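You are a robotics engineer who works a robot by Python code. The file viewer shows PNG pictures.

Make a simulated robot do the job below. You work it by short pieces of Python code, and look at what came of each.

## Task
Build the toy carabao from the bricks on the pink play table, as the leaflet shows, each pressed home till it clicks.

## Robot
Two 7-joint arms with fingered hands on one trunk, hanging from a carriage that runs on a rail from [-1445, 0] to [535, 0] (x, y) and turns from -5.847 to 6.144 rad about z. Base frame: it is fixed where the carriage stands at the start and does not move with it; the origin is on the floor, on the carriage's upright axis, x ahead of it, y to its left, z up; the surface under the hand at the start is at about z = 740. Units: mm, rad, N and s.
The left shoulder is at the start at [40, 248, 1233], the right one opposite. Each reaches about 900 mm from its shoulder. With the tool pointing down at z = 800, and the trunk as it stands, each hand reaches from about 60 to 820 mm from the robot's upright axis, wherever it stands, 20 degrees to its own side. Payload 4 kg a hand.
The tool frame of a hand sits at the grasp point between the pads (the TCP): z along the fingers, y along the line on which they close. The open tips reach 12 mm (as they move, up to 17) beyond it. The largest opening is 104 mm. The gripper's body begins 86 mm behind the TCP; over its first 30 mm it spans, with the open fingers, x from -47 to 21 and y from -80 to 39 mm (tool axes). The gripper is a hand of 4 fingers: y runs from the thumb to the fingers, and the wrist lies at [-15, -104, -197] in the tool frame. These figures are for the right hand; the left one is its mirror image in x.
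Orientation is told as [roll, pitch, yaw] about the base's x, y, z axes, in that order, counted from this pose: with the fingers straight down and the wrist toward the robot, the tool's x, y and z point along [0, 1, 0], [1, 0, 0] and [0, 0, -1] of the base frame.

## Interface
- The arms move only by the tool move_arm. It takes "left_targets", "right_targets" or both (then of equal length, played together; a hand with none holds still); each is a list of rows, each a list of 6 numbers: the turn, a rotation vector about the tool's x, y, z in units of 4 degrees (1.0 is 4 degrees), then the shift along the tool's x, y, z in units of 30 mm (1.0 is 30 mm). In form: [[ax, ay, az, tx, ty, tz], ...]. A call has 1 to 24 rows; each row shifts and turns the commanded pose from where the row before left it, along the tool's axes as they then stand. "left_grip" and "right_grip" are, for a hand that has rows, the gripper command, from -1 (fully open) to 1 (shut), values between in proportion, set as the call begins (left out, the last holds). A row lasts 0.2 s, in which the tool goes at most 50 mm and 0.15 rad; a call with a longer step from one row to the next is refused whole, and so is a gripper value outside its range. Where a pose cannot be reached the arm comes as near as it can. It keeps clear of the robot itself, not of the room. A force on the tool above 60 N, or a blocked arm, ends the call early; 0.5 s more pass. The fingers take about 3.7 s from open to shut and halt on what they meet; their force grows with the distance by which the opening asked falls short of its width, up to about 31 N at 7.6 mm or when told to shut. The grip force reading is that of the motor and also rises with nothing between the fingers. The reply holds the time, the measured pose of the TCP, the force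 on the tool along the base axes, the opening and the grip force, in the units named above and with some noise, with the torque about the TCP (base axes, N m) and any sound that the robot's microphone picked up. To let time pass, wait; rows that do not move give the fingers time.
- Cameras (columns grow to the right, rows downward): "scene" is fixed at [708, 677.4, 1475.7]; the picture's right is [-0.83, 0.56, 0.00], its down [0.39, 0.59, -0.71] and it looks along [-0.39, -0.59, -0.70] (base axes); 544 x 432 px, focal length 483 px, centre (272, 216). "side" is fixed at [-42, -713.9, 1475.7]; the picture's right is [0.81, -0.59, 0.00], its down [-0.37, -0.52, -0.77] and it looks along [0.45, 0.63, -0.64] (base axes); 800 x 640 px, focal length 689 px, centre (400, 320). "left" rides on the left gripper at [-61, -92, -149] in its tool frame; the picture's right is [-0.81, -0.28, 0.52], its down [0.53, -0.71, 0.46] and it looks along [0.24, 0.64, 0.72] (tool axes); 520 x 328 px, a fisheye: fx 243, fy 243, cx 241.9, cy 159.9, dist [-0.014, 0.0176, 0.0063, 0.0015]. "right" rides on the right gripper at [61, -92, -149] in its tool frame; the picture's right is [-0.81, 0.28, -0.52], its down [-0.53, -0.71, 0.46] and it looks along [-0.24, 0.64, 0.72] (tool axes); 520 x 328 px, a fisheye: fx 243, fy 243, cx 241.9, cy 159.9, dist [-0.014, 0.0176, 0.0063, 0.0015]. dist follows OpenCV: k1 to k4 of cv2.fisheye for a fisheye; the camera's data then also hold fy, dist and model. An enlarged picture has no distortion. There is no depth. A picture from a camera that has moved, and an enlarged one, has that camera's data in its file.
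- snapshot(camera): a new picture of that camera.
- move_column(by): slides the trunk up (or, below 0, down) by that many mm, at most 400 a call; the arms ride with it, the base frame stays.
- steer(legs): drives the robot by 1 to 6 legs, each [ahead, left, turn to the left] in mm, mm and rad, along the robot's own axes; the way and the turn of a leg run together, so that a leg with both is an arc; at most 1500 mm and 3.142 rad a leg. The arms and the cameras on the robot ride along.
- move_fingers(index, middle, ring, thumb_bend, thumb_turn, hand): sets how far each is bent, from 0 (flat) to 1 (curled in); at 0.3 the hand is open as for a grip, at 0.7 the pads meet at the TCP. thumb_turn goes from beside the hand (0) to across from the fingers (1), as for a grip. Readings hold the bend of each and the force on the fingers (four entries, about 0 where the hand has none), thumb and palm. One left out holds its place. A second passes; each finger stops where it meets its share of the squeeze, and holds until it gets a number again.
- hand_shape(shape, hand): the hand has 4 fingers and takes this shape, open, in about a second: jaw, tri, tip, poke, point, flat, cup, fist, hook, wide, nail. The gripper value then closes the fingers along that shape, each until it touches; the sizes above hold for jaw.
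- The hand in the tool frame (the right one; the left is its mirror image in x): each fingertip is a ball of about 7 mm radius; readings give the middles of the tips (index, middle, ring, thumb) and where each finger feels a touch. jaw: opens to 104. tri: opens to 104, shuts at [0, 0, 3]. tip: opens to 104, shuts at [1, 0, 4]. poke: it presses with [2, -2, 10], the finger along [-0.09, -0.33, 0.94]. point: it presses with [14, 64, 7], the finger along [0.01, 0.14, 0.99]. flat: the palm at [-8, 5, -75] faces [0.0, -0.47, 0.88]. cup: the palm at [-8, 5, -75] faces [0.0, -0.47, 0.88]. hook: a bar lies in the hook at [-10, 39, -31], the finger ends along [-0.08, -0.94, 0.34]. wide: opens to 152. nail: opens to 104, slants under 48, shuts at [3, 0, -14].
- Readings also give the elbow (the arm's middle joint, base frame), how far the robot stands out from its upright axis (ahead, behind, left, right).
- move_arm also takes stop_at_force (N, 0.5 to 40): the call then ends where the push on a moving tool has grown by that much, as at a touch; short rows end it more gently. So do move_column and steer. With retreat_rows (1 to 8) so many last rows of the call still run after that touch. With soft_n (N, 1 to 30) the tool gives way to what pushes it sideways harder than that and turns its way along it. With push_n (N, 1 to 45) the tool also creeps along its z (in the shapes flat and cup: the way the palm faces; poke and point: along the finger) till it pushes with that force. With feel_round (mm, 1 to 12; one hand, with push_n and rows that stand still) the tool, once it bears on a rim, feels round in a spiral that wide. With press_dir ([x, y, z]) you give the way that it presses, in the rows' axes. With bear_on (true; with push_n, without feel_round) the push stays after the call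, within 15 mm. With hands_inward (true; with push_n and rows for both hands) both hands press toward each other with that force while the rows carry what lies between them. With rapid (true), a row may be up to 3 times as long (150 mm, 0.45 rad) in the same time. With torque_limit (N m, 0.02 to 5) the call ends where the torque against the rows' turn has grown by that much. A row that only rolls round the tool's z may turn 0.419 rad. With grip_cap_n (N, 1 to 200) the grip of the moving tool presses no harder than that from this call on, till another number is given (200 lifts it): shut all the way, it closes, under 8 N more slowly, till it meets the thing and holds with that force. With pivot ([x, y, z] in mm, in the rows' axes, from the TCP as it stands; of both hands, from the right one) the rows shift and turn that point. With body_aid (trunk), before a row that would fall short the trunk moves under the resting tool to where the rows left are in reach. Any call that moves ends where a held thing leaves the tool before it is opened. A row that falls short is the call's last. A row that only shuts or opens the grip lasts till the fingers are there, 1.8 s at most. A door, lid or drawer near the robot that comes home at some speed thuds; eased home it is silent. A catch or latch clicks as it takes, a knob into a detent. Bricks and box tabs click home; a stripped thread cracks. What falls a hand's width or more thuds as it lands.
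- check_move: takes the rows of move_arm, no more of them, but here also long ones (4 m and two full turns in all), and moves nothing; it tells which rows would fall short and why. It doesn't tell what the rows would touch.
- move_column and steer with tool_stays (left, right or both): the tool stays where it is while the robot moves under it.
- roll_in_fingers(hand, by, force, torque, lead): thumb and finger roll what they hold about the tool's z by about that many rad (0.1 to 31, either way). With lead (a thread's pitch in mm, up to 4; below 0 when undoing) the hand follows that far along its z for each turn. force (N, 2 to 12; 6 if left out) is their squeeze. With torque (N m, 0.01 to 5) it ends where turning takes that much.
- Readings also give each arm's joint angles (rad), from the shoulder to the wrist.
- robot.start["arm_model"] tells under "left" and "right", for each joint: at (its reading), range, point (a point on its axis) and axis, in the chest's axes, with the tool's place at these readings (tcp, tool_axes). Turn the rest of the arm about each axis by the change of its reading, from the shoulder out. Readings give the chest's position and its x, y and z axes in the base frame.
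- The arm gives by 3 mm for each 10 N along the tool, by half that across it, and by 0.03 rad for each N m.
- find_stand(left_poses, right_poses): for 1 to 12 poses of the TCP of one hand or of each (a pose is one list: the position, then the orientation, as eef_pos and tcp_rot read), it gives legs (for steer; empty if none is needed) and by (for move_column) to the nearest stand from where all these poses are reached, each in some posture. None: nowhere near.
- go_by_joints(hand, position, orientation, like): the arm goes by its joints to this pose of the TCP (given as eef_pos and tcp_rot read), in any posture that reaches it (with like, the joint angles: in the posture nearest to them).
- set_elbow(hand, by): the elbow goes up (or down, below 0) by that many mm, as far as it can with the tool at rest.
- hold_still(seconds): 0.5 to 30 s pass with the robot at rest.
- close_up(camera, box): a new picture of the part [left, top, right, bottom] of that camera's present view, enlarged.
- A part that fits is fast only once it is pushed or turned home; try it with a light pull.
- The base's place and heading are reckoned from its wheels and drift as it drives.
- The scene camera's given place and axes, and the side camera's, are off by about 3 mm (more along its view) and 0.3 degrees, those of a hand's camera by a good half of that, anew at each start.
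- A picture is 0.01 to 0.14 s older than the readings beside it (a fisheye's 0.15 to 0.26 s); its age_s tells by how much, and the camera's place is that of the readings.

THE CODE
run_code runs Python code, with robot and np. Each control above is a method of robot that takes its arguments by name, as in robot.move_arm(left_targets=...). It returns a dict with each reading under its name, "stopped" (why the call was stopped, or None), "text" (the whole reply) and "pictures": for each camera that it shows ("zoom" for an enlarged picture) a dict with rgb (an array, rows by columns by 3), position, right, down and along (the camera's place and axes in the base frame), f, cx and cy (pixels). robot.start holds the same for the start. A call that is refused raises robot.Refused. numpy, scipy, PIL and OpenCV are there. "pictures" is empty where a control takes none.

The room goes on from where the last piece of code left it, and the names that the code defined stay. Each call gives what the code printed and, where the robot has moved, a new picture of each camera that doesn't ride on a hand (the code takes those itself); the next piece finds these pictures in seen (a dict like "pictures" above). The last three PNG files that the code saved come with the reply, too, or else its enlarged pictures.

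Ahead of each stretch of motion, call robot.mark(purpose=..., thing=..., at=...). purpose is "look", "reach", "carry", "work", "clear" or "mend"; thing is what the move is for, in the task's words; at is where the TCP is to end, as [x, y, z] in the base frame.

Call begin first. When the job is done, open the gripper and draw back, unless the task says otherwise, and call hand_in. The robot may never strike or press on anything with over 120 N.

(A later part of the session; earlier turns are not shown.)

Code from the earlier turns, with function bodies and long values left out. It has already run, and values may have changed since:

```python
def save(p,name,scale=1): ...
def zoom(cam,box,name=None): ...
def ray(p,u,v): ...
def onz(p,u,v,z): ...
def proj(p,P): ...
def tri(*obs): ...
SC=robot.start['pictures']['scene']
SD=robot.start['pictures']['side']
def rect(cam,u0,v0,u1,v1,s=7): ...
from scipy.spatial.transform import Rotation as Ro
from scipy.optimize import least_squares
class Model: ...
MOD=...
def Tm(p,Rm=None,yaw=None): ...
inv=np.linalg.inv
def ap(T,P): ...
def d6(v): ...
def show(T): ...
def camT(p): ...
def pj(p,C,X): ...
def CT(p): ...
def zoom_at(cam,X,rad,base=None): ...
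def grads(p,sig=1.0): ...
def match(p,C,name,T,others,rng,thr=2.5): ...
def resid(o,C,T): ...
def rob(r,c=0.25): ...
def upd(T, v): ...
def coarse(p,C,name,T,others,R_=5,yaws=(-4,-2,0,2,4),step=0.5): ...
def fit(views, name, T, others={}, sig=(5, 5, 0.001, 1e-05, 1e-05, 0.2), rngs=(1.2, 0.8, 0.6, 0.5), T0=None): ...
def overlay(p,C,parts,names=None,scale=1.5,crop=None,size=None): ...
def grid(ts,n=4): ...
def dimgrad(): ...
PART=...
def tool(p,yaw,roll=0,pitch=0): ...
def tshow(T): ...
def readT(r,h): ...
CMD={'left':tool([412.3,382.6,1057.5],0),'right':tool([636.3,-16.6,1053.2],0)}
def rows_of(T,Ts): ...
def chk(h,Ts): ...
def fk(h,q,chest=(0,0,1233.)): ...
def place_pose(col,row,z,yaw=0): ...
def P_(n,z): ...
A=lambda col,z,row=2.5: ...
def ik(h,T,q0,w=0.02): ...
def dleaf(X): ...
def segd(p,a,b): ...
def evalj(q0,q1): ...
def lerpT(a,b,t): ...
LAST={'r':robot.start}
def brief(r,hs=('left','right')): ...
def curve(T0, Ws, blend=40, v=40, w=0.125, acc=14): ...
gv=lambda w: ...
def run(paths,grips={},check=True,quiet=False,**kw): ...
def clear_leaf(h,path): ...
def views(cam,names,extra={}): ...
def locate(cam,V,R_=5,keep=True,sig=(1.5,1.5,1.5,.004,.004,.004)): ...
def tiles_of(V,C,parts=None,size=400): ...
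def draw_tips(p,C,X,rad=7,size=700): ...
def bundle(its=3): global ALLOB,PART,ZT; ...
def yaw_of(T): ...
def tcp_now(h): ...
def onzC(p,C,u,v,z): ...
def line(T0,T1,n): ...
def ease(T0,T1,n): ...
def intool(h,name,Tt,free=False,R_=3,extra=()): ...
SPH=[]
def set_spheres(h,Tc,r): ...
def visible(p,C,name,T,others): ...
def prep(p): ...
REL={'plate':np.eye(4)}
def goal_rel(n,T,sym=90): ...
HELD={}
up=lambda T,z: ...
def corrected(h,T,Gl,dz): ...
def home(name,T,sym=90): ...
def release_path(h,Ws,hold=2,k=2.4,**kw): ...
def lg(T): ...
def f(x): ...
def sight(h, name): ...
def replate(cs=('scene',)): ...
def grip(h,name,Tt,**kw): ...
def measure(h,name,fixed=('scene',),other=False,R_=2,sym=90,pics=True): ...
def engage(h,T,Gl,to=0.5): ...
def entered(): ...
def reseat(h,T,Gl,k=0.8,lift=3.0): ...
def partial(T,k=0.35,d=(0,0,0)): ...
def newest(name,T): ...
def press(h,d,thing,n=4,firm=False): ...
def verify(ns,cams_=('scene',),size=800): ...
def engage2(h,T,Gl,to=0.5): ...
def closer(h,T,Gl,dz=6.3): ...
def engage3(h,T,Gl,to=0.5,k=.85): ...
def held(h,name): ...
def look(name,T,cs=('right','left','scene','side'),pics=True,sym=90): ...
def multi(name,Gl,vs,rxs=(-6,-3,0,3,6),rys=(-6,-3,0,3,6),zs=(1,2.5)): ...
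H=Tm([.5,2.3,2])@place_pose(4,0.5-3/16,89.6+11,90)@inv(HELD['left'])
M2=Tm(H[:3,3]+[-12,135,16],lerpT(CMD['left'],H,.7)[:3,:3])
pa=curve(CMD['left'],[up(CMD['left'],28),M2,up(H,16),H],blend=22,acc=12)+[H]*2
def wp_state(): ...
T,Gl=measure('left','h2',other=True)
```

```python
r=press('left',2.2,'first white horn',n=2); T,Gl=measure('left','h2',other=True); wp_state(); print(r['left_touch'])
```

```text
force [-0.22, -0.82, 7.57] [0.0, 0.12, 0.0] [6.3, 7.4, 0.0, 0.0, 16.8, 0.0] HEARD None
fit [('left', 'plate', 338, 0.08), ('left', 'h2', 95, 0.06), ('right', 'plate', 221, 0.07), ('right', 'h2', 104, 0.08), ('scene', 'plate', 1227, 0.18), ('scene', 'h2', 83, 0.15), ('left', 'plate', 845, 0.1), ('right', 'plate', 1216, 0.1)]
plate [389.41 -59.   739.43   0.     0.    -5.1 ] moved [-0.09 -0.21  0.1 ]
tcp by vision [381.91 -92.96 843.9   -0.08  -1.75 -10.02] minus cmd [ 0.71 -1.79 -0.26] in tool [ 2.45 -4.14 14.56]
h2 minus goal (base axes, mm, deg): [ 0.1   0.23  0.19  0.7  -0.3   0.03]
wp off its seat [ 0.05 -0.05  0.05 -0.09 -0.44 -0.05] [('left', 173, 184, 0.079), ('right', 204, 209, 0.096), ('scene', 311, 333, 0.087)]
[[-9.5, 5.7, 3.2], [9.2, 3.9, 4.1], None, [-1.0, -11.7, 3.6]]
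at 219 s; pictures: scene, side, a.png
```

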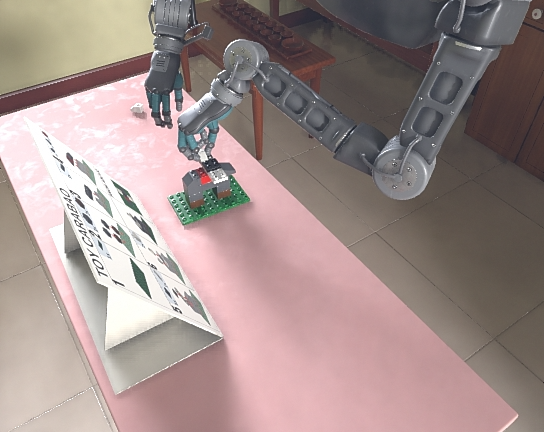

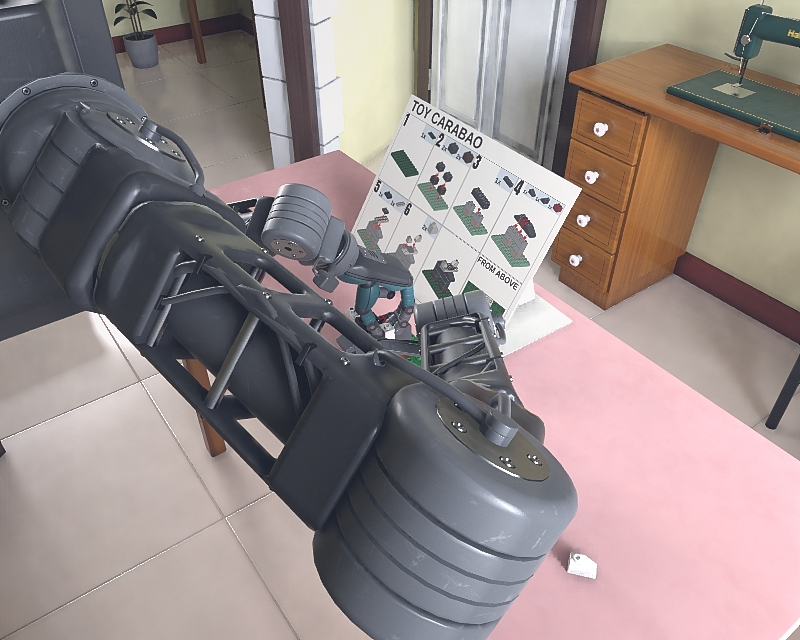

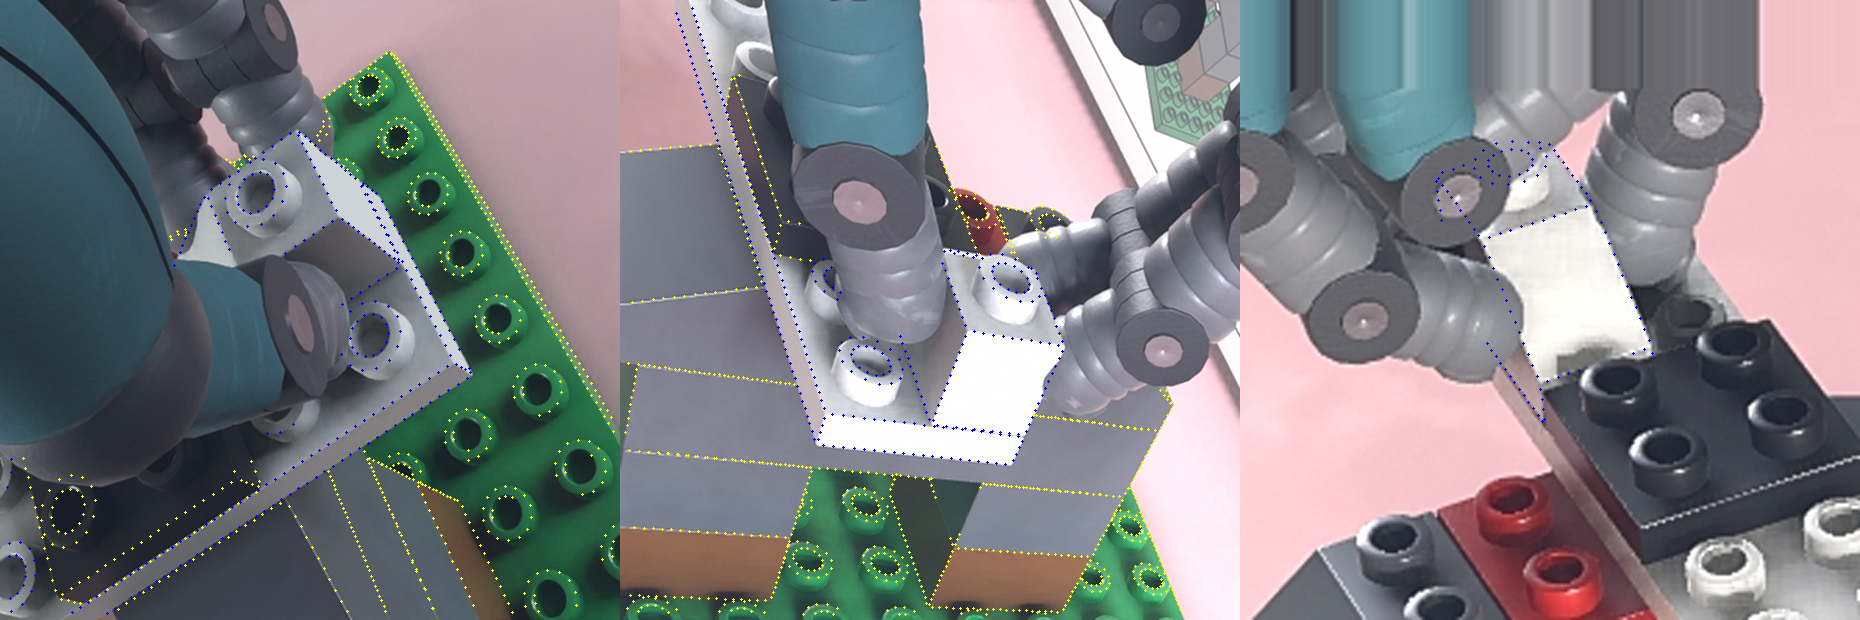

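```python
T,Gl=measure('left','h2',other=True); wp_state()
r=LAST['r']; print('tips in part frame',ap(inv(HELD['left']),r['left_fingertips']).round(1).tolist())
print(MOD['h2'].__dict__.keys(), MOD['h2'].nx, MOD['h2'].ny)
for n in REL: print(n, show(REL[n]))
```

```text
fit [('left', 'plate', 354, 0.08), ('left', 'h2', 94, 0.06), ('right', 'plate', 191, 0.07), ('right', 'h2', 105, 0.07), ('scene', 'plate', 1225, 0.18), ('scene', 'h2', 83, 0.1), ('left', 'plate', 843, 0.1), ('right', 'plate', 1218, 0.11)]
plate [389.41 -59.   739.43   0.     0.    -5.1 ] moved [0. 0. 0.]
tcp by vision [381.91 -92.96 843.91  -0.09  -1.75 -10.02] minus cmd [ 0.71 -1.79 -0.25] in tool [ 2.46 -4.14 14.56]
h2 minus goal (base axes, mm, deg): [ 0.09  0.24  0.19  0.72 -0.27  0.01]
wp off its seat [ 0.06 -0.05  0.07 -0.1  -0.43 -0.07] [('left', 174, 185, 0.079), ('right', 204, 209, 0.098), ('scene', 309, 333, 0.088)]
tips in part frame [[-12.2, -13.2, 10.9], [5.3, -13.4, 10.8], [23.5, -1.0, 80.4], [-1.1, 11.6, 12.3]]
dict_keys(['nx', 'ny', 'h', 'slope', 'N', 'D', 'studs', 'P', 'T', 'K']) 2 1
plate [0. 0. 0. 0. 0. 0.]
b1 [32.   0.   6.4  0.   0.   0. ]
b2 [-32.    0.    6.4   0.    0.    0. ]
g2 [32.   0.  25.6  0.   0.   0. ]
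g1 [-32.    0.   25.6   0.    0.  -90. ]
body [  0.    0.   44.8   0.    0.  180. ]
red [  0.   0.  64.   0.   0. -90.]
rump [32.  0. 64.  0.  0.  0.]
head [-40.   0.  64.   0.   0. 180.]
wp [-16.    0.   83.2   0.    0.   90. ]
blk [-16.    0.   89.6   0.    0.    0. ]
at 219 s; pictures: a.png
```

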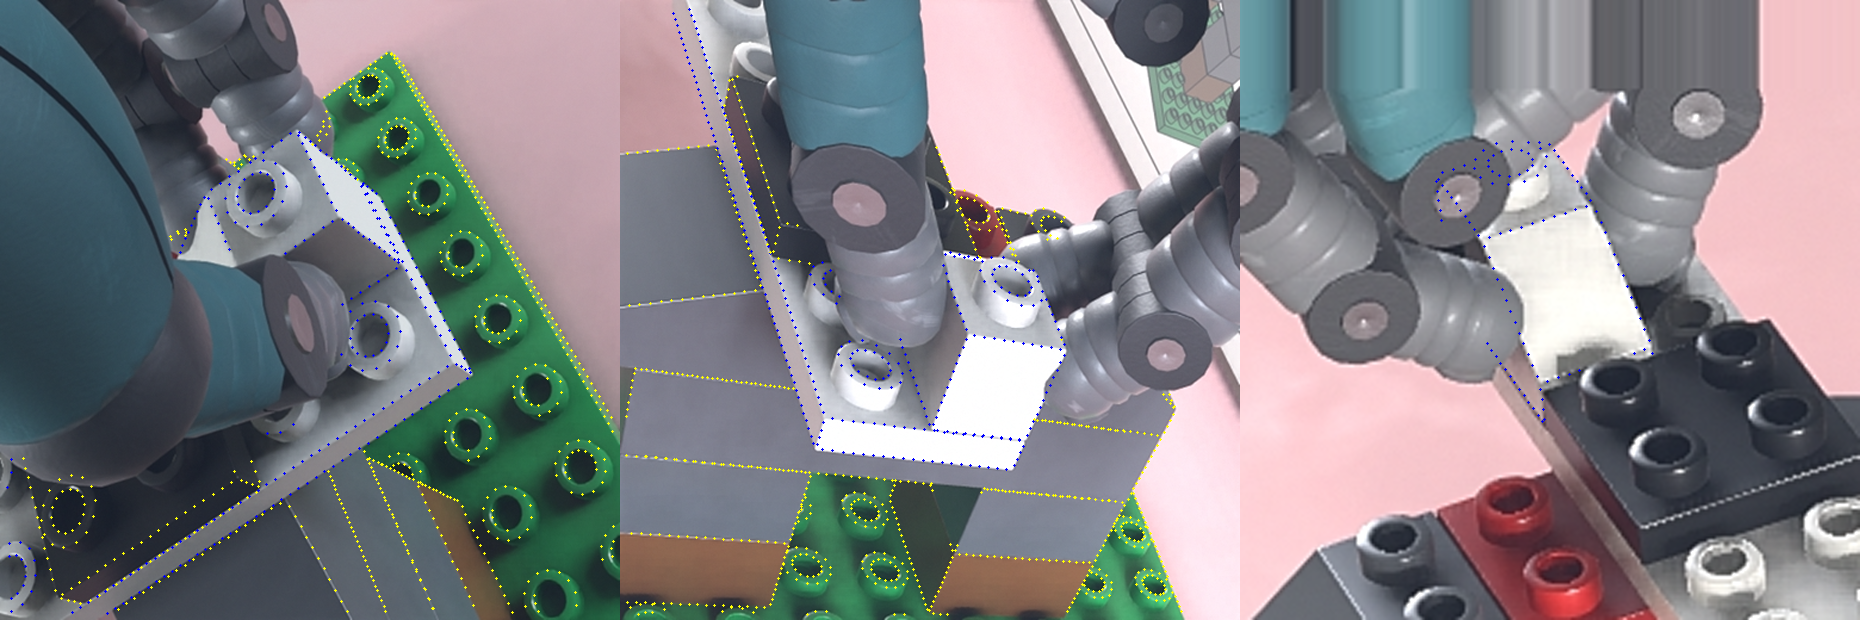

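```python
h='left'; H=CMD[h]; r=LAST['r']
piv=ap(H,[-1,-11.7,3.6]); ay=PART['plate'][:3,1]
def rot_about(H,p,axis,deg):
    Rr=Ro.from_rotvec(np.radians(deg)*np.array(axis)).as_matrix(); M=np.eye(4); M[:3,:3]=Rr; M[:3,3]=p-Rr@p; return M@H
H2=rot_about(H,piv,ay,3.0); print(tshow(H),tshow(H2), ap(H2,[0,5,4])-ap(H,[0,5,4]))
robot.mark(purpose='work',thing='white horn brick',at=H2[:3,3].tolist())
r=run({h:line(H,H2,4)+[H2]*2},check=False,quiet=True); print('force',r.get(h+'_mean force'),r[h+'_wrist_torque'],r[h+'_finger forces'],r[h+'_touch'],'HEARD',r.get('heard'))
T,Gl=measure('left','h2',other=True); wp_state()
```

```text
[381.2  -91.17 844.16   0.49  -1.8  -10.02] [381.39 -91.19 843.55   0.23   1.19 -10.02] [-0.02  0.   -0.88]
force [-0.81, -1.49, 5.91] [0.03, -0.03, -0.02] [6.1, 7.8, 0.0, 0.1, 14.1, 0.1] [[-9.6, 7.1, 3.9], [8.9, 5.6, 3.6], None, [-0.6, -9.7, 1.8]] HEARD click, pop
fit [('left', 'plate', 367, 0.08), ('left', 'h2', 92, 0.06), ('right', 'plate', 196, 0.07), ('right', 'h2', 84, 0.08), ('scene', 'plate', 1232, 0.19), ('scene', 'h2', 88, 0.25), ('left', 'plate', 848, 0.11), ('right', 'plate', 1216, 0.19)]
plate [389.36 -58.85 739.43   0.     0.    -5.11] moved [-0.05  0.15 -0.01]
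tcp by vision [382.32 -93.04 842.72  -0.13   0.98  -9.97] minus cmd [ 0.93 -1.85 -0.83] in tool [ 2.66 -3.86 14.36]
h2 minus goal (base axes, mm, deg): [ 0.18  0.27 -0.61  1.49  0.61 -0.34]
wp off its seat [ 0.12 -0.02  0.2  -0.11 -1.53 -0.13] [('left', 161, 175, 0.083), ('right', 194, 207, 0.105), ('scene', 303, 317, 0.087)]
at 220 s; pictures: scene, side, a.png
```

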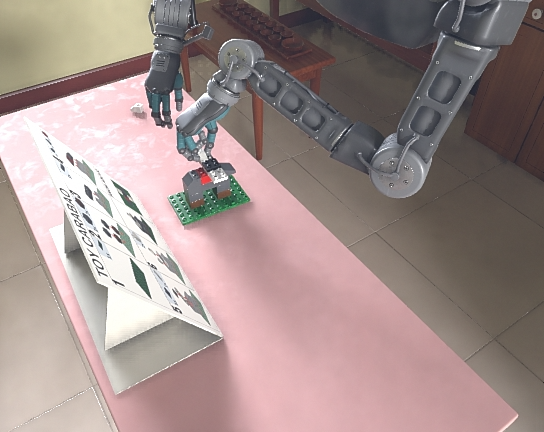

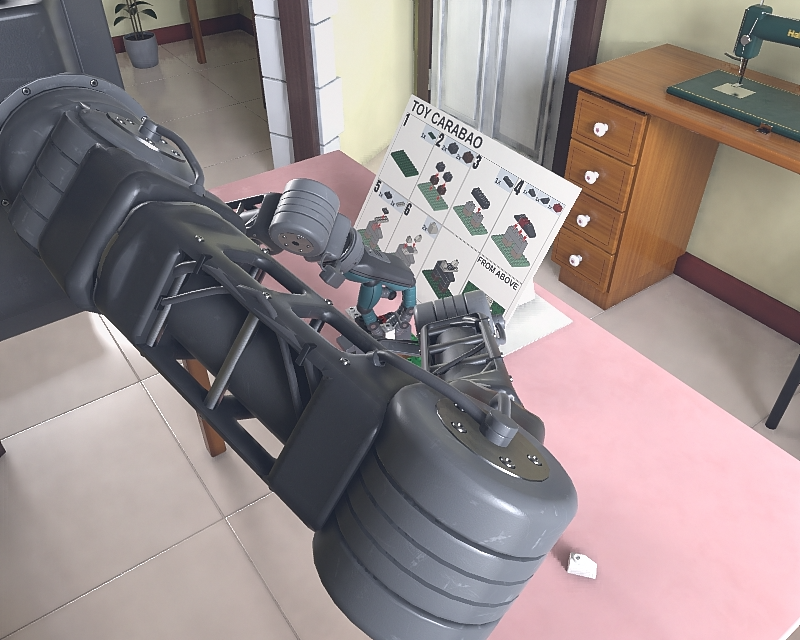

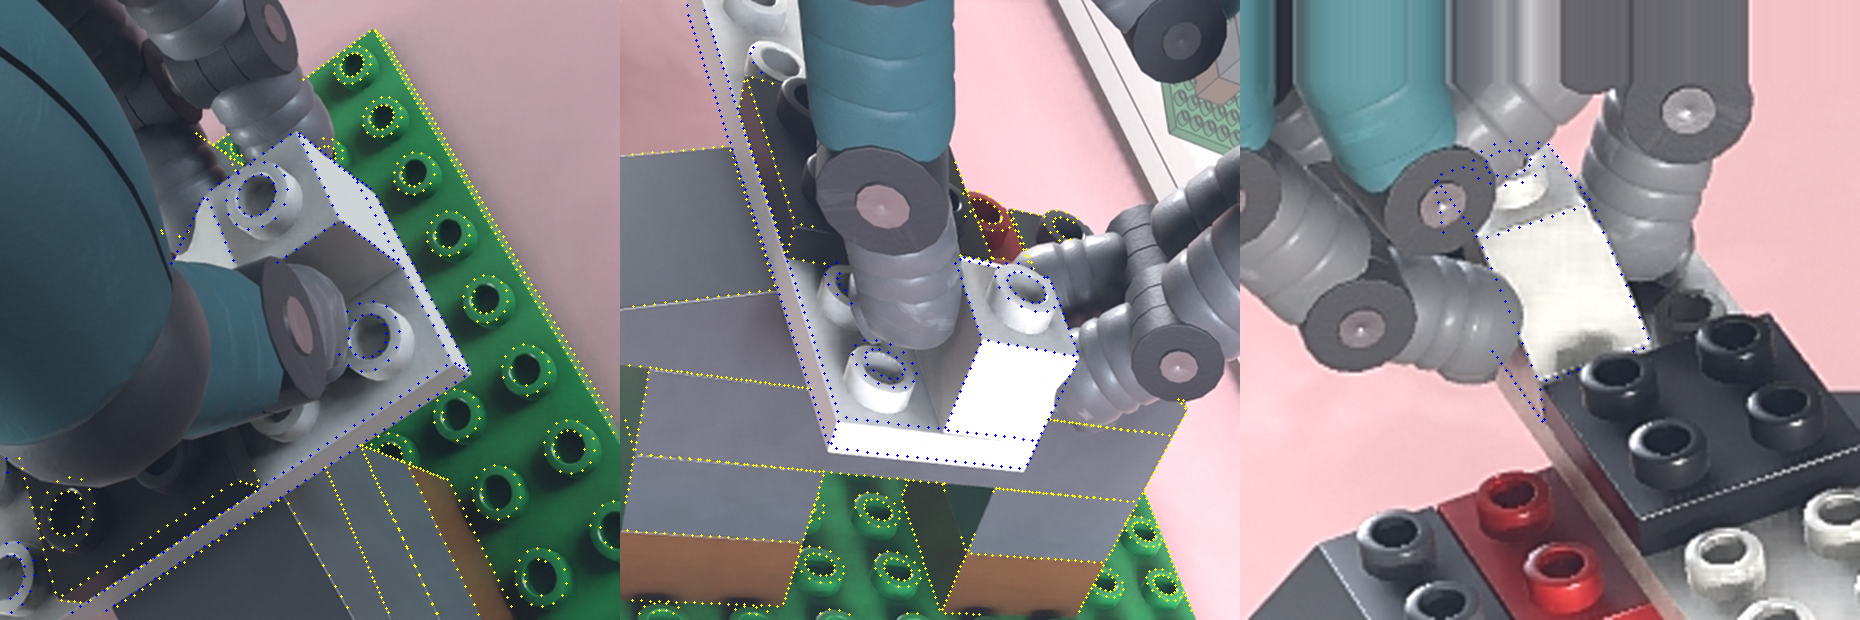

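```python
h='left'; home('h2',T)
Pl=PART['plate']; psi=yaw_of(Pl)
cen=ap(PART['blk'],[0,0,6.4+4.6+5.5])
W=tool([0,0,0],psi); W[:3,3]=cen-W[:3,:3]@np.array([0.2,21,4.3])+np.array([0.3,2,2]); Wc=W.copy()
print('contact pose',tshow(Wc))
hov=up(Wc,4)
def ws(U):
    a=up(U,21); b=hov.copy(); b[2,3]=a[2,3]
    return [a,b,hov]
pa=release_path(h,ws,hold=3,blend=8,v=16,acc=7)+[hov]
print(len(pa)); 
for p in pa: print(tshow(p), ap(inv(PART['blk'])@p,[-8.5,21,4.3]))
print(robot.check_move(left_targets=rows_of(CMD[h],pa))['text'][:200])
```

```text
contact pose [352.79 -53.75 851.83   0.     0.    -5.11]
12
[381.39 -91.19 846.01   0.23   1.19 -10.02] [ 31.04 -43.16  12.21]
[381.39 -91.19 846.01   0.23   1.19 -10.02] [ 31.04 -43.16  12.21]
[381.39 -91.19 846.01   0.23   1.19 -10.02] [ 31.04 -43.16  12.21]
[381.39 -91.19 846.01   0.23   1.19 -10.02] [ 31.04 -43.16  12.21]
[381.39 -91.19 849.41   0.23   1.19 -10.02] [ 31.04 -43.16  15.61]
[381.38 -91.17 859.61   0.23   1.19 -10.01] [ 31.03 -43.14  25.81]
[374.64 -82.35 867.01   0.18   0.91  -8.86] [ 23.75 -34.55  33.32]
[365.2  -69.99 867.01   0.1    0.51  -7.24] [ 13.55 -22.52  33.48]
[355.77 -57.65 866.76   0.02   0.12  -5.62] [  3.35 -10.49  33.38]
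[352.79 -53.75 859.23   0.     0.    -5.11] [ 0.12 -6.68 25.9 ]
[352.79 -53.75 855.83   0.     0.    -5.11] [ 0.12 -6.68 22.5 ]
[352.79 -53.75 855.83   0.     0.    -5.11] [ 0.12 -6.68 22.5 ]
every row is in reach
left fingertips at the last pose, as now bent (base frame): [[364.0, -64.0, 850.0], [363.0, -46.0, 850.0], [352.0, -29.0, 920.0], [339.0, -53.0, 852.0]]
at 220 s; pictures: scene, side
```

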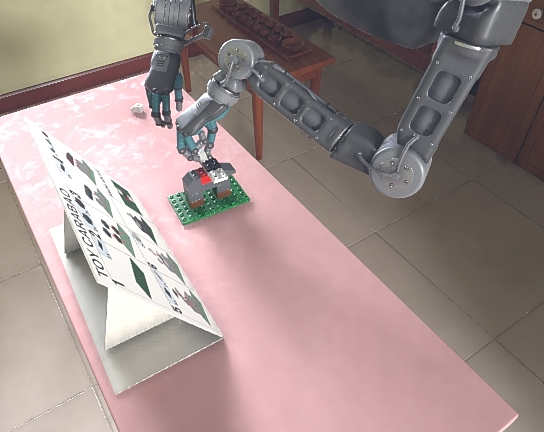

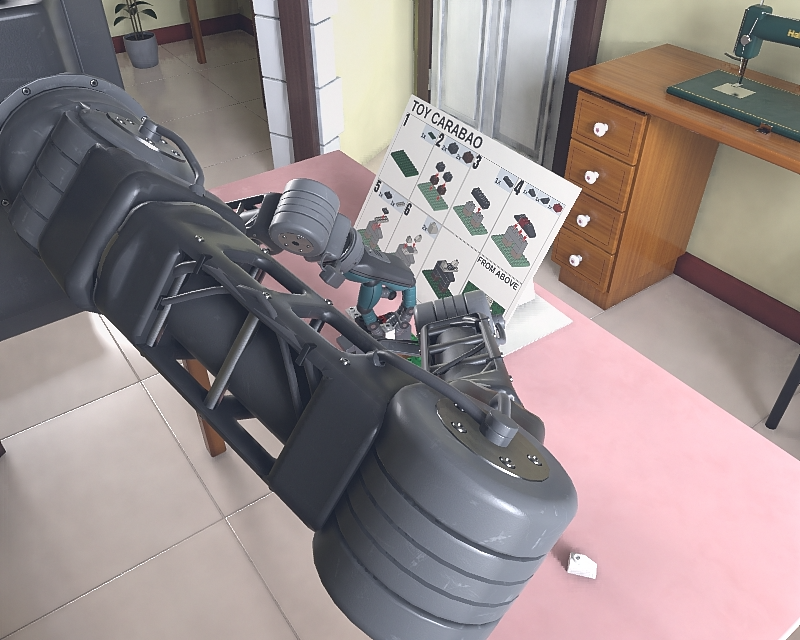

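```python
robot.mark(purpose='mend',thing='white plate',at=Wc[:3,3].tolist())
r=run({h:pa},{h:gv(28)},check=False,quiet=True); print(r[h+'_finger_gap'],r[h+'_fingertips'],r[h+'_ft_force'],r[h+'_finger forces'],r.get('heard'), r[h+'_eef_pos'])
verify(['wp','blk','h2'],('scene','right','left'),size=620)
```

```text
30.2 [[-8.7, 20.2, 4.6], [8.5, 21.5, 4.3], [25.0, -6.3, -55.2], [0.2, -21.7, 3.5]] [-0.3, 0.1, 0.0] [0.1, 0.0, 0.0, 0.0, 0.0, 0.1] None [353.7, -53.7, 853.1]
wp [-0.28  0.01  0.49  0.1  -0.88 -0.03] [('scene', 326, 373, 0.089), ('right', 256, 361, 0.151), ('left', 204, 215, 0.147)]
blk [ 0.13 -0.27  0.33  1.66 -0.07  0.11] [('scene', 183, 230, 0.167), ('right', 167, 199, 0.154), ('left', 163, 223, 0.135)]
h2 [-0.17 -0.27 -0.39  1.04 -1.6  -0.17] [('scene', 47, 86, 0.349), ('right', 107, 131, 0.178), ('left', 133, 148, 0.158)]
at 223 s; pictures: scene, side
```

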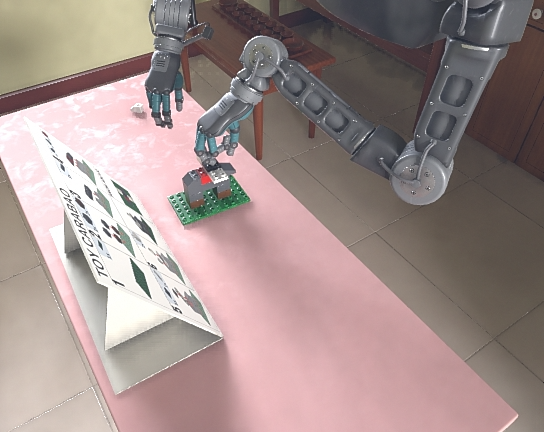

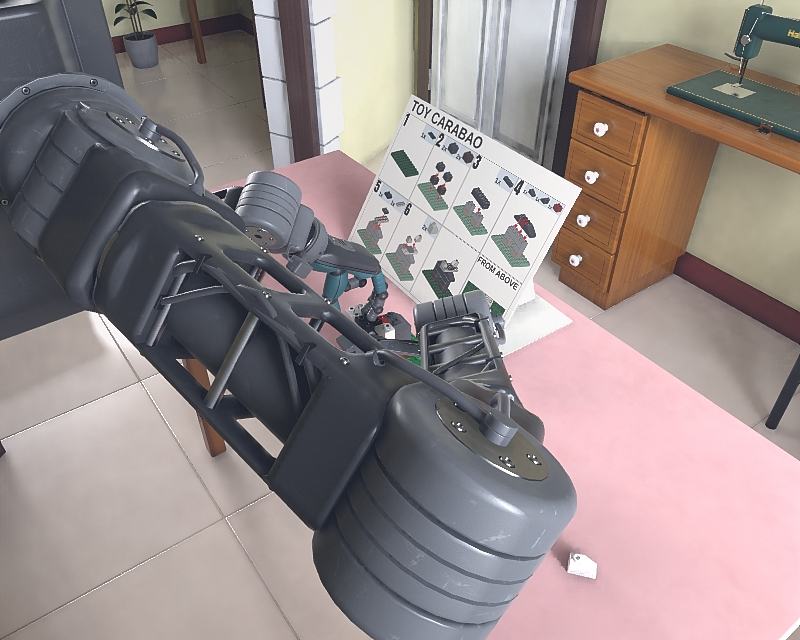

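```python
ims=[]
for c in ('scene','right','left'):
    q=prep(zoom_at(c,ap(PART['blk'],[0,0,8]),55,{'scene':SC}.get(c))); ims.append(overlay(q,CT(q),{},size=620,crop=(ap(PART['blk'],[0,0,8]),55)))
save(np.hstack(ims),'a.png')
```

```text
at 223 s; pictures: a.png
```

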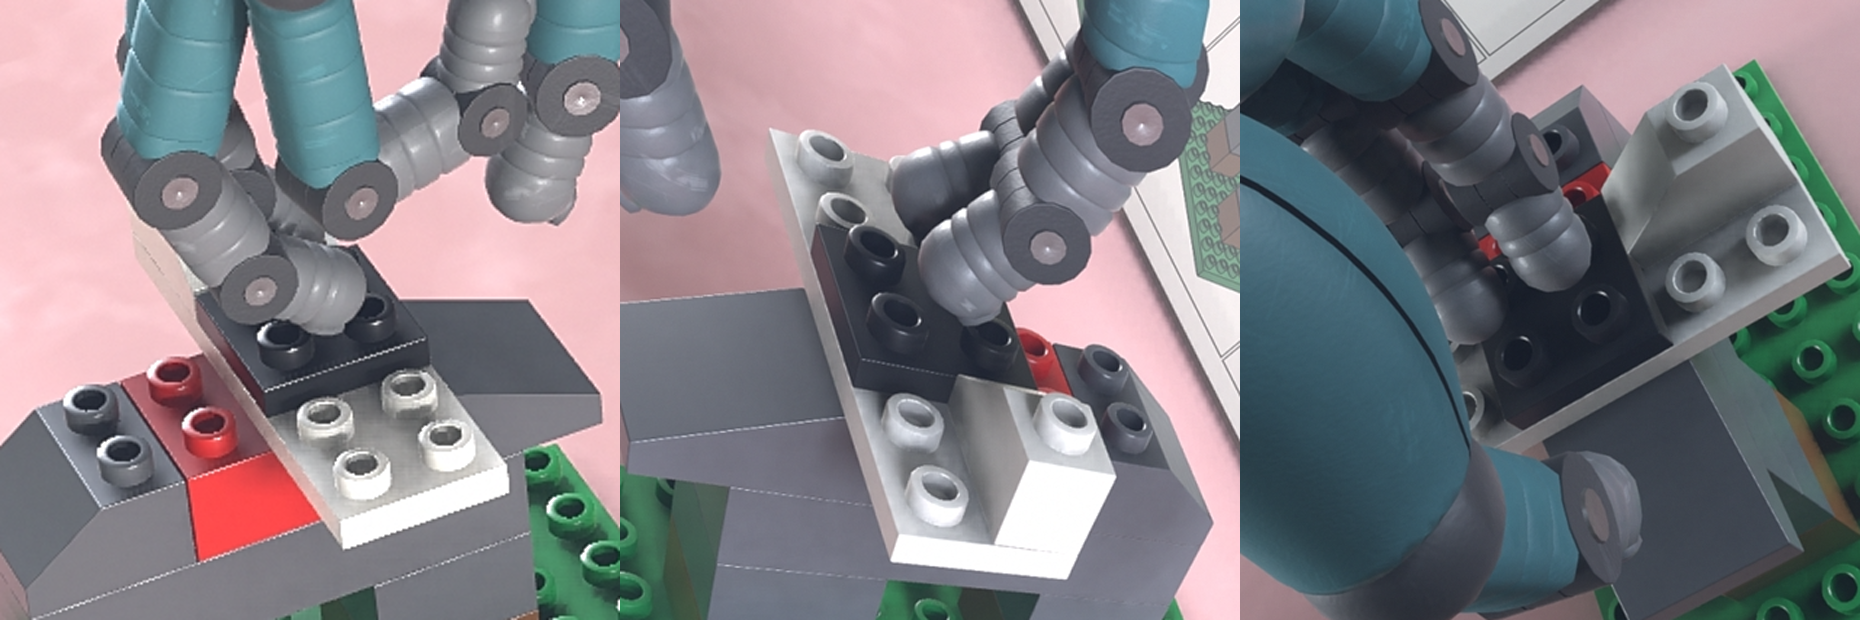

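```python
robot.mark(purpose='mend',thing='white plate',at=up(CMD[h],-10)[:3,3].tolist()); H=CMD[h]
r=run({h:line(H,up(H,-10),5)+[up(H,-10)]*2},check=False,quiet=True,grip_cap_n=200); print('force',r.get(h+'_mean force'),r[h+'_wrist_torque'],r[h+'_finger forces'],r[h+'_fingertips'],r[h+'_touch'],'HEARD',r.get('heard'))
verify(['wp','blk','h2'],('scene','right','left'),size=620)
def blkpics():
    ims=[]
    for c in ('scene','right','left'):
        q=prep(zoom_at(c,ap(PART['blk'],[0,0,8]),55,{'scene':SC}.get(c))); ims.append(overlay(q,CT(q),{},size=620,crop=(ap(PART['blk'],[0,0,8]),55)))
    save(np.hstack(ims),'a.png')
blkpics()
```

```text
force [-0.26, 1.92, 8.99] [0.02, -0.19, 0.06] [2.3, 8.5, 0.0, 0.0, 0.1, 0.1] [[-8.0, 19.7, 3.9], [8.9, 19.5, 3.4], [25.0, -6.3, -55.2], [0.2, -21.7, 3.5]] [[-8.3, 21.7, 8.4], [8.1, 19.3, 8.9], None, None] HEARD click
wp [ 0.14 -0.06  0.38 -0.1  -0.67 -0.15] [('scene', 315, 360, 0.092), ('right', 250, 361, 0.14), ('left', 166, 194, 0.205)]
blk [ 0.13 -0.36  0.07  1.17  0.39  0.22] [('scene', 172, 228, 0.179), ('right', 143, 197, 0.154), ('left', 143, 214, 0.141)]
h2 [-0.3  -0.27 -0.4   0.98 -1.8  -0.2 ] [('scene', 34, 68, 0.269), ('right', 113, 130, 0.142), ('left', 127, 146, 0.134)]
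at 224 s; pictures: scene, side, a.png
```

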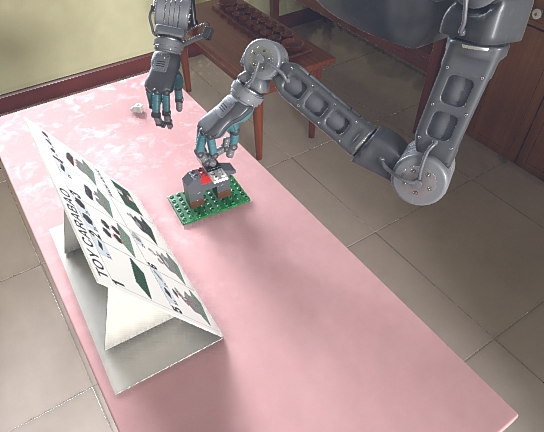

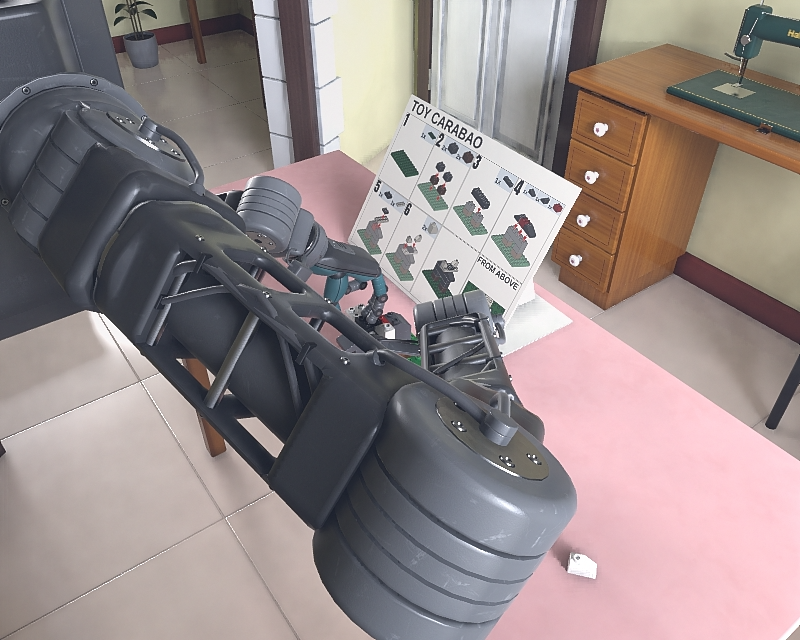

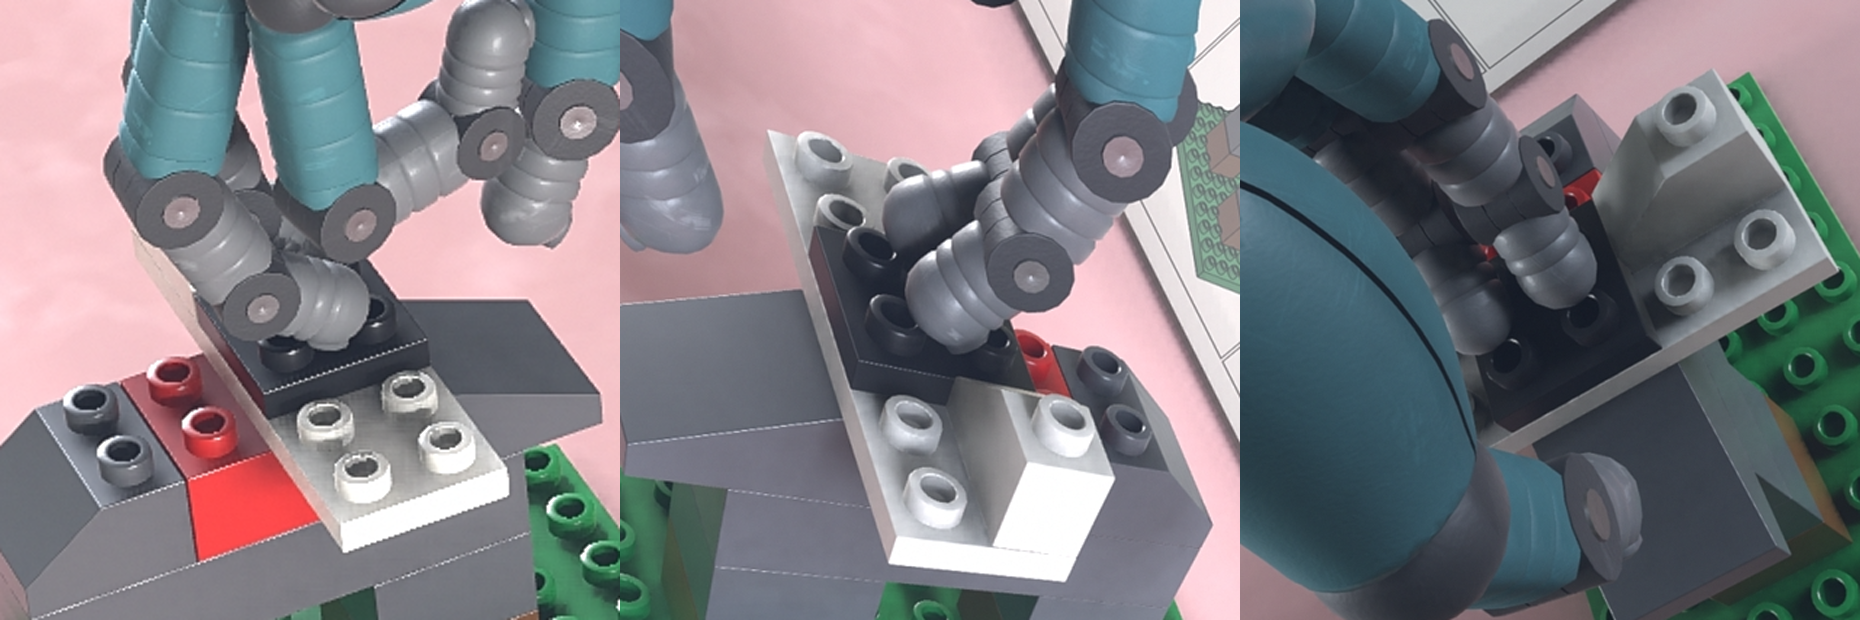

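```python
robot.mark(purpose='mend',thing='white plate',at=up(CMD[h],-4.5)[:3,3].tolist()); H=CMD[h]
r=run({h:line(H,up(H,-4.5),3)+[up(H,-4.5)]*2},check=False,quiet=True); print('force',r.get(h+'_mean force'),r[h+'_wrist_torque'],r[h+'_finger forces'],r[h+'_fingertips'],r[h+'_touch'],'HEARD',r.get('heard'))
replate(); verify(['body','head','wp','blk','h2'],('scene','right','left'),size=620); blkpics()
```

```text
force [-2.23, 2.58, 17.1] [0.06, -0.4, 0.02] [5.8, 14.4, 0.1, 0.0, 0.0, 0.0] [[-8.0, 19.7, 3.9], [8.9, 19.5, 3.4], [25.0, -6.3, -55.2], [0.2, -21.7, 3.5]] [[-8.6, 22.2, 8.6], [9.7, 20.9, 8.0], None, None] HEARD None
plate [389.24 -58.53 739.43   0.     0.    -5.28] [('scene', 1432, 1477, 0.092)]
body [-0.    0.12  0.02 -0.34 -0.14  0.03] [('scene', 132, 139, 0.088), ('right', 78, 129, 0.082), ('left', 33, 77, 0.057)]
head [-0.17 -0.03 -0.05 -0.57 -1.01  0.21] [('scene', 75, 75, 0.086), ('right', 138, 139, 0.084), ('left', 106, 125, 0.167)]
wp [-0.43 -0.14 -0.05  0.26 -0.35  0.11] [('scene', 310, 353, 0.089), ('right', 297, 356, 0.151), ('left', 188, 195, 0.173)]
blk [ 0.2  -0.18  0.02  1.18  0.31  0.02] [('scene', 165, 226, 0.089), ('right', 143, 195, 0.152), ('left', 145, 212, 0.14)]
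h2 [-0.07 -0.39 -0.3   1.18 -0.78  0.03] [('scene', 37, 69, 0.353), ('right', 120, 132, 0.076), ('left', 131, 148, 0.135)]
at 226 s; pictures: scene, side, a.png
```

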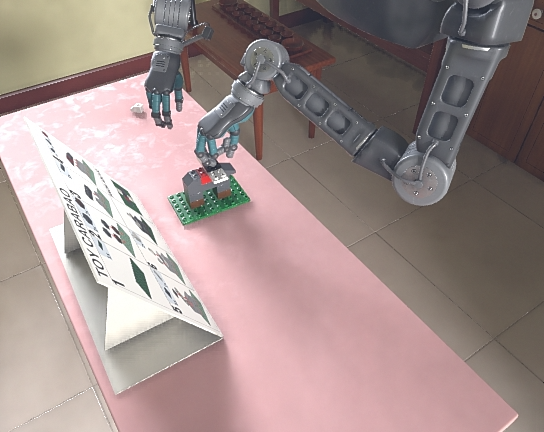

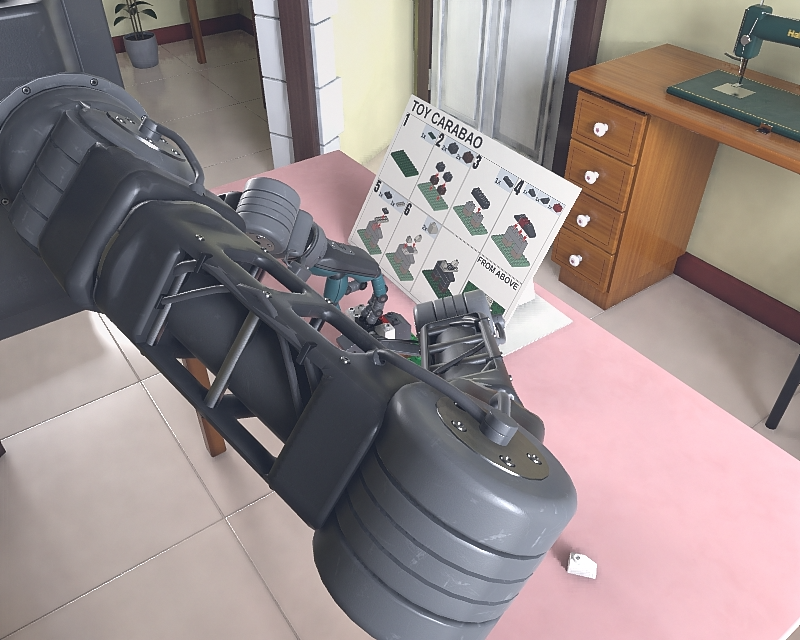

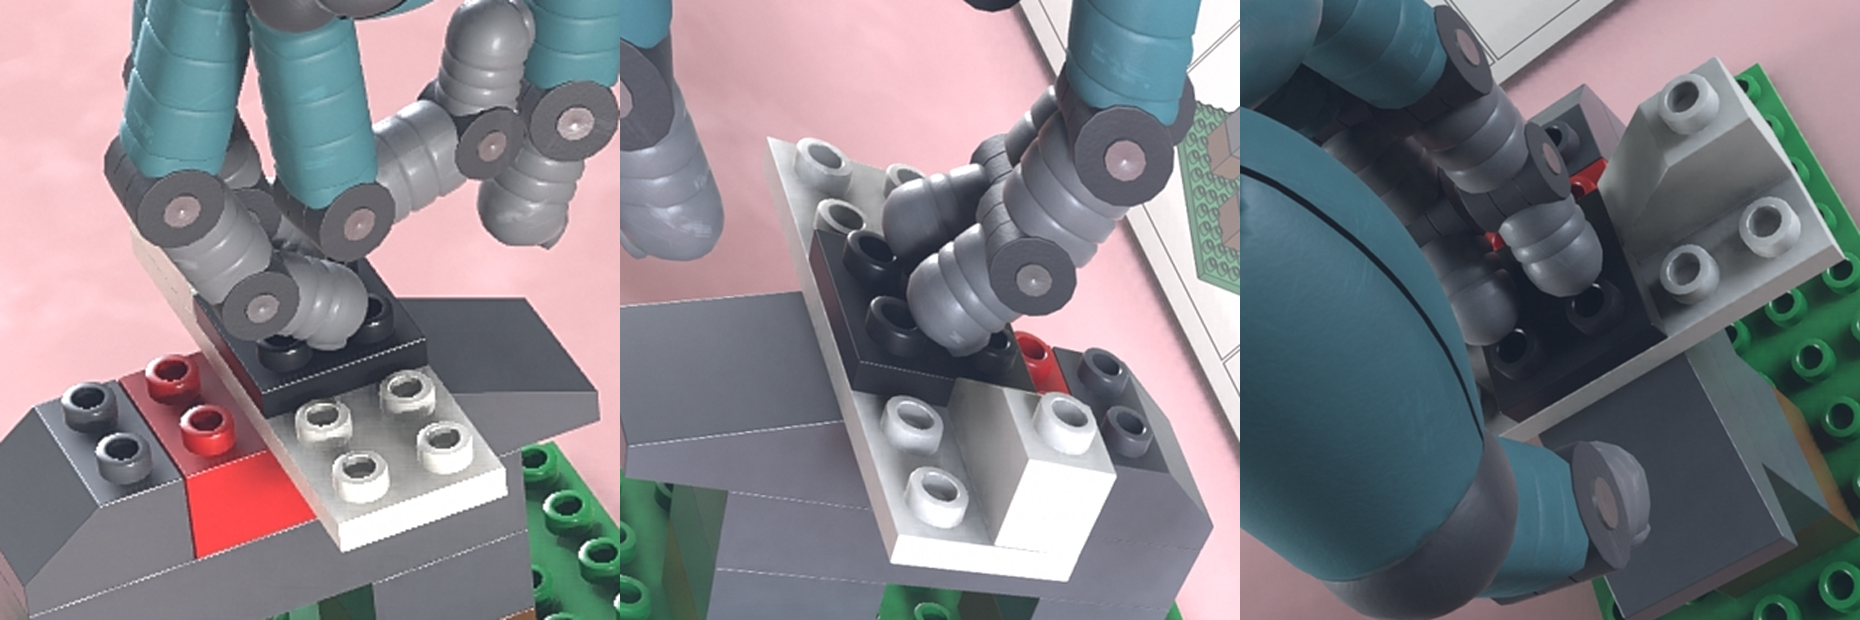

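```python
def groupfit(groups,cs=('scene','right','left'),size=620,sph=()):
    SPH.clear()
    for hh in sph:
        Tc,b=tcp_now(hh); set_spheres(hh,Tc,LAST['r'])
    base={n:PART[n] for n in REL}; vs=[]; C1={}
    for c in cs:
        bb={'scene':SC,'side':SD}.get(c) or robot.snapshot(camera=c)['pictures'][c]
        q=prep(zoom_at(c,PART['plate'][:3,3]+[0,0,35],85,bb)); C=CT(q)
        if c in('left','right'):
            Pc=coarse(q,C,'plate',PART['plate'],base,5,yaws=(0,)); Pc,_=fit([(q,C)],'plate',Pc,base,sig=(3,3,2,.005,.005,.03)); C=PART['plate']@inv(Pc)@C
        C1[c]=C; vs.append(q); vs.append(prep(zoom_at(c,ap(PART['blk'],[0,0,0]),58,bb)))
    sC=np.array([2,2,2,.01,.01,.01]); sG=np.array([.5,.5,2,.03,.03,.02]); ng=len(groups); x=np.zeros(6*(ng+len(cs)))
    def un(x):
        P=dict(base)
        for i,g in enumerate(groups):
            D=upd(base[g[0]],x[6*i:6*i+6]*sG)@inv(base[g[0]])
            for n in g: P[n]=D@base[n]
        return P,{c:C1[c]@d6(x[6*(ng+i):6*(ng+i)+6]*sC*(1 if c in('left','right') else .1)) for i,c in enumerate(cs)}
    for rg in (1.2,.8,.6,.5):
        P,C=un(x); ob=[o for o in [match(q,C[q['cam']],n,P[n],P,rg) for q in vs for n in P] if len(o['idx'])>5]
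        def f(x):
            P,C=un(x); return np.concatenate([rob(resid(o,C[o['p']['cam']],P[o['name']]))*min(.5,np.sqrt(100/len(o['idx']))) for o in ob]+[x])
        x=least_squares(f,x,method='lm').x
    P,C=un(x)
    for i,g in enumerate(groups):
        v=x[6*i:6*i+6]*sG; print(g,'off (mm, deg; base axes)',np.r_[v[:3],np.degrees(v[3:])],[(o['p']['cam'],len(o['idx']),round(float(np.median(abs(resid(o,C[o['p']['cam']],P[o['name']])))),2)) for o in ob if o['name']==g[0]])
    save(np.hstack([overlay(q,C[q['cam']],P,size=size,crop=(ap(PART['blk'],[0,0,0]),58)) for q in vs[1::2]]),'a.png'); LAST['g']=(vs,C,P)
groupfit([['wp','blk','h2']],sph=('left',)); groupfit([['head'],['wp'],['blk'],['h2']],sph=('left',))
```

```text
['wp', 'blk', 'h2'] off (mm, deg; base axes) [ 0.   -0.22  0.04  0.11  0.12 -0.01] [('scene', 296, 0.09), ('scene', 297, 0.09), ('right', 290, 0.09), ('right', 294, 0.14), ('left', 186, 0.15), ('left', 184, 0.13)]
['head'] off (mm, deg; base axes) [ 0.12  0.2  -0.02  0.42  0.51  0.22] [('scene', 76, 0.06), ('scene', 76, 0.07), ('right', 136, 0.16), ('right', 136, 0.1), ('left', 104, 0.16), ('left', 104, 0.12)]
['wp'] off (mm, deg; base axes) [ 0.03 -0.18 -0.07  0.27 -0.04 -0.  ] [('scene', 297, 0.09), ('scene', 296, 0.09), ('right', 286, 0.09), ('right', 297, 0.08), ('left', 190, 0.08), ('left', 185, 0.07)]
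['blk'] off (mm, deg; base axes) [ 0.08 -0.12  0.01  0.72  0.09 -0.17] [('scene', 137, 0.1), ('scene', 132, 0.09), ('right', 121, 0.17), ('right', 123, 0.14), ('left', 125, 0.15), ('left', 124, 0.12)]
['h2'] off (mm, deg; base axes) [ 0.03 -0.03  0.05  0.62  0.79 -0.28] [('scene', 26, 0.2), ('scene', 25, 0.18), ('right', 121, 0.08), ('right', 121, 0.07), ('left', 134, 0.15), ('left', 135, 0.11)]
at 226 s; pictures: a.png
```

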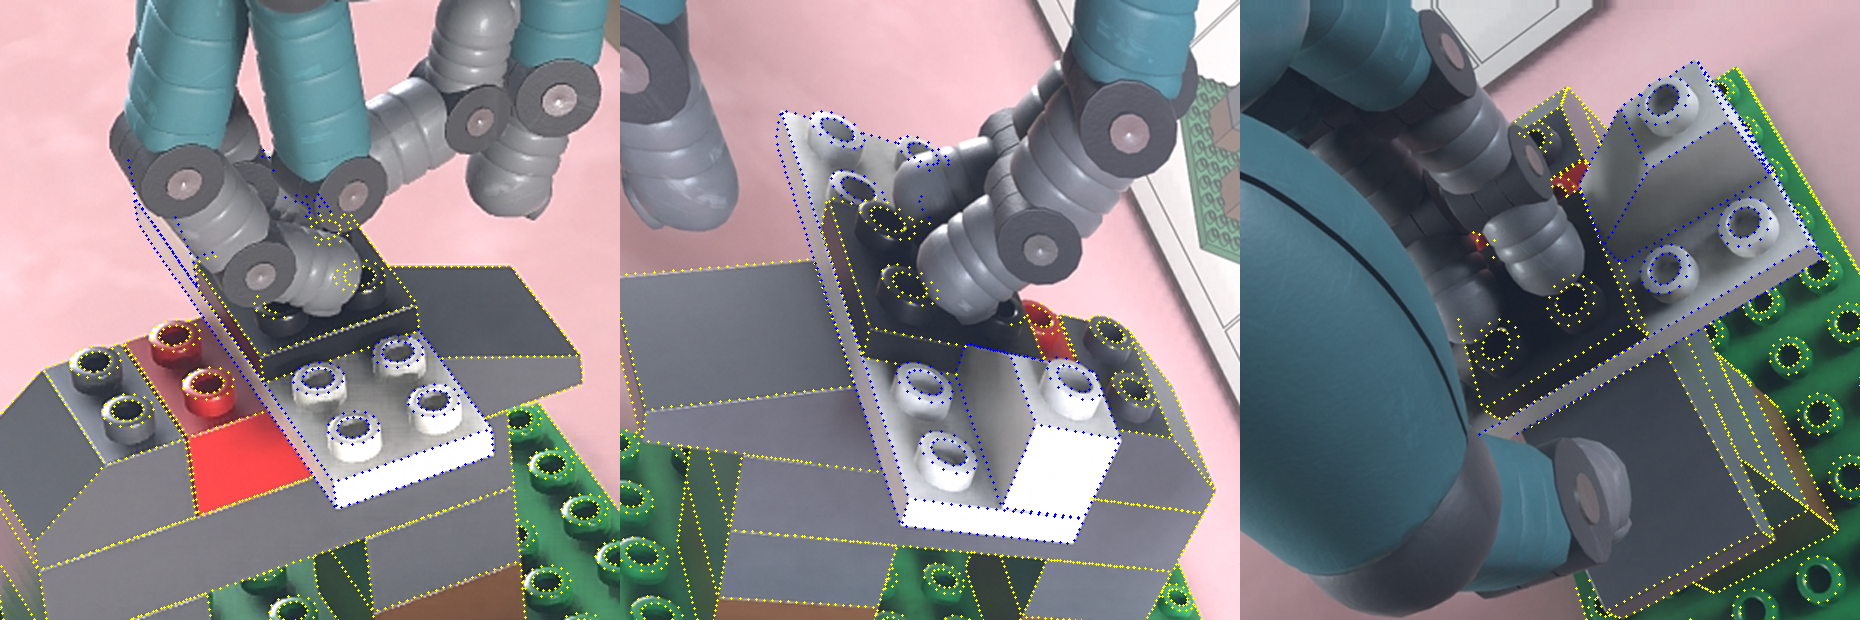

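```python
print(show(PART['h1']), MOD['h1'].slope, MOD['h1'].h)
psi=yaw_of(PART['h1'])+90
G=tool(ap(PART['h1'],[-3.7,0,17.5]),psi); hovR=up(G,32)
WL=tool([360,160,850],-40)
paL=curve(CMD['left'],[up(CMD['left'],50),up(WL,25),WL],blend=25,v=34)
paR=curve(CMD['right'],[up(hovR,40),hovR],blend=40,v=36)
n=max(len(paL),len(paR)); paL=paL+[paL[-1]]*(n+2-len(paL))
print(n,[tshow(p) for p in paL[:5]])
robot.mark(purpose='reach',thing='second white horn brick',at=G[:3,3].tolist())
r=run({'left':paL,'right':paR},{'right':gv(36)},quiet=True); print(r.get('heard'),r['right_finger_gap'],r['right_fingertips'])
Tq,Tt,ok=sight('right','h1'); print(ok,show(Tq))
```

```text
[ 381.8  -486.71  739.43    0.      0.    -50.11] True 19.2
11 [array([352.79, -53.75, 847.88,   0.  ,   0.  ,  -5.11]), array([352.8 , -53.71, 867.52,   0.  ,   0.  ,  -5.12]), array([353.37, -36.7 , 889.87,   0.  ,   0.  ,  -7.89]), array([354.44,  -5.  , 887.6 ,   0.  ,   0.  , -13.07]), array([355.51,  26.7 , 885.18,   0.  ,   0.  , -18.24])]
None 36.3 [[7.5, 24.4, 4.4], [-8.5, 24.5, 4.0], [-25.5, -6.9, -54.8], [0.2, -25.6, 2.5]]
h1 seen [ 382.37 -485.02  739.79   -0.03    0.    -50.02] map [ 381.8  -486.71  739.43    0.      0.    -50.11] in tool [-3.09 -0.39 49.36] [('right', 131, 137, 0.068)]
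True [ 381.04 -486.37  739.56    0.      0.    -50.02]
at 228 s; pictures: scene, side, a.png
```

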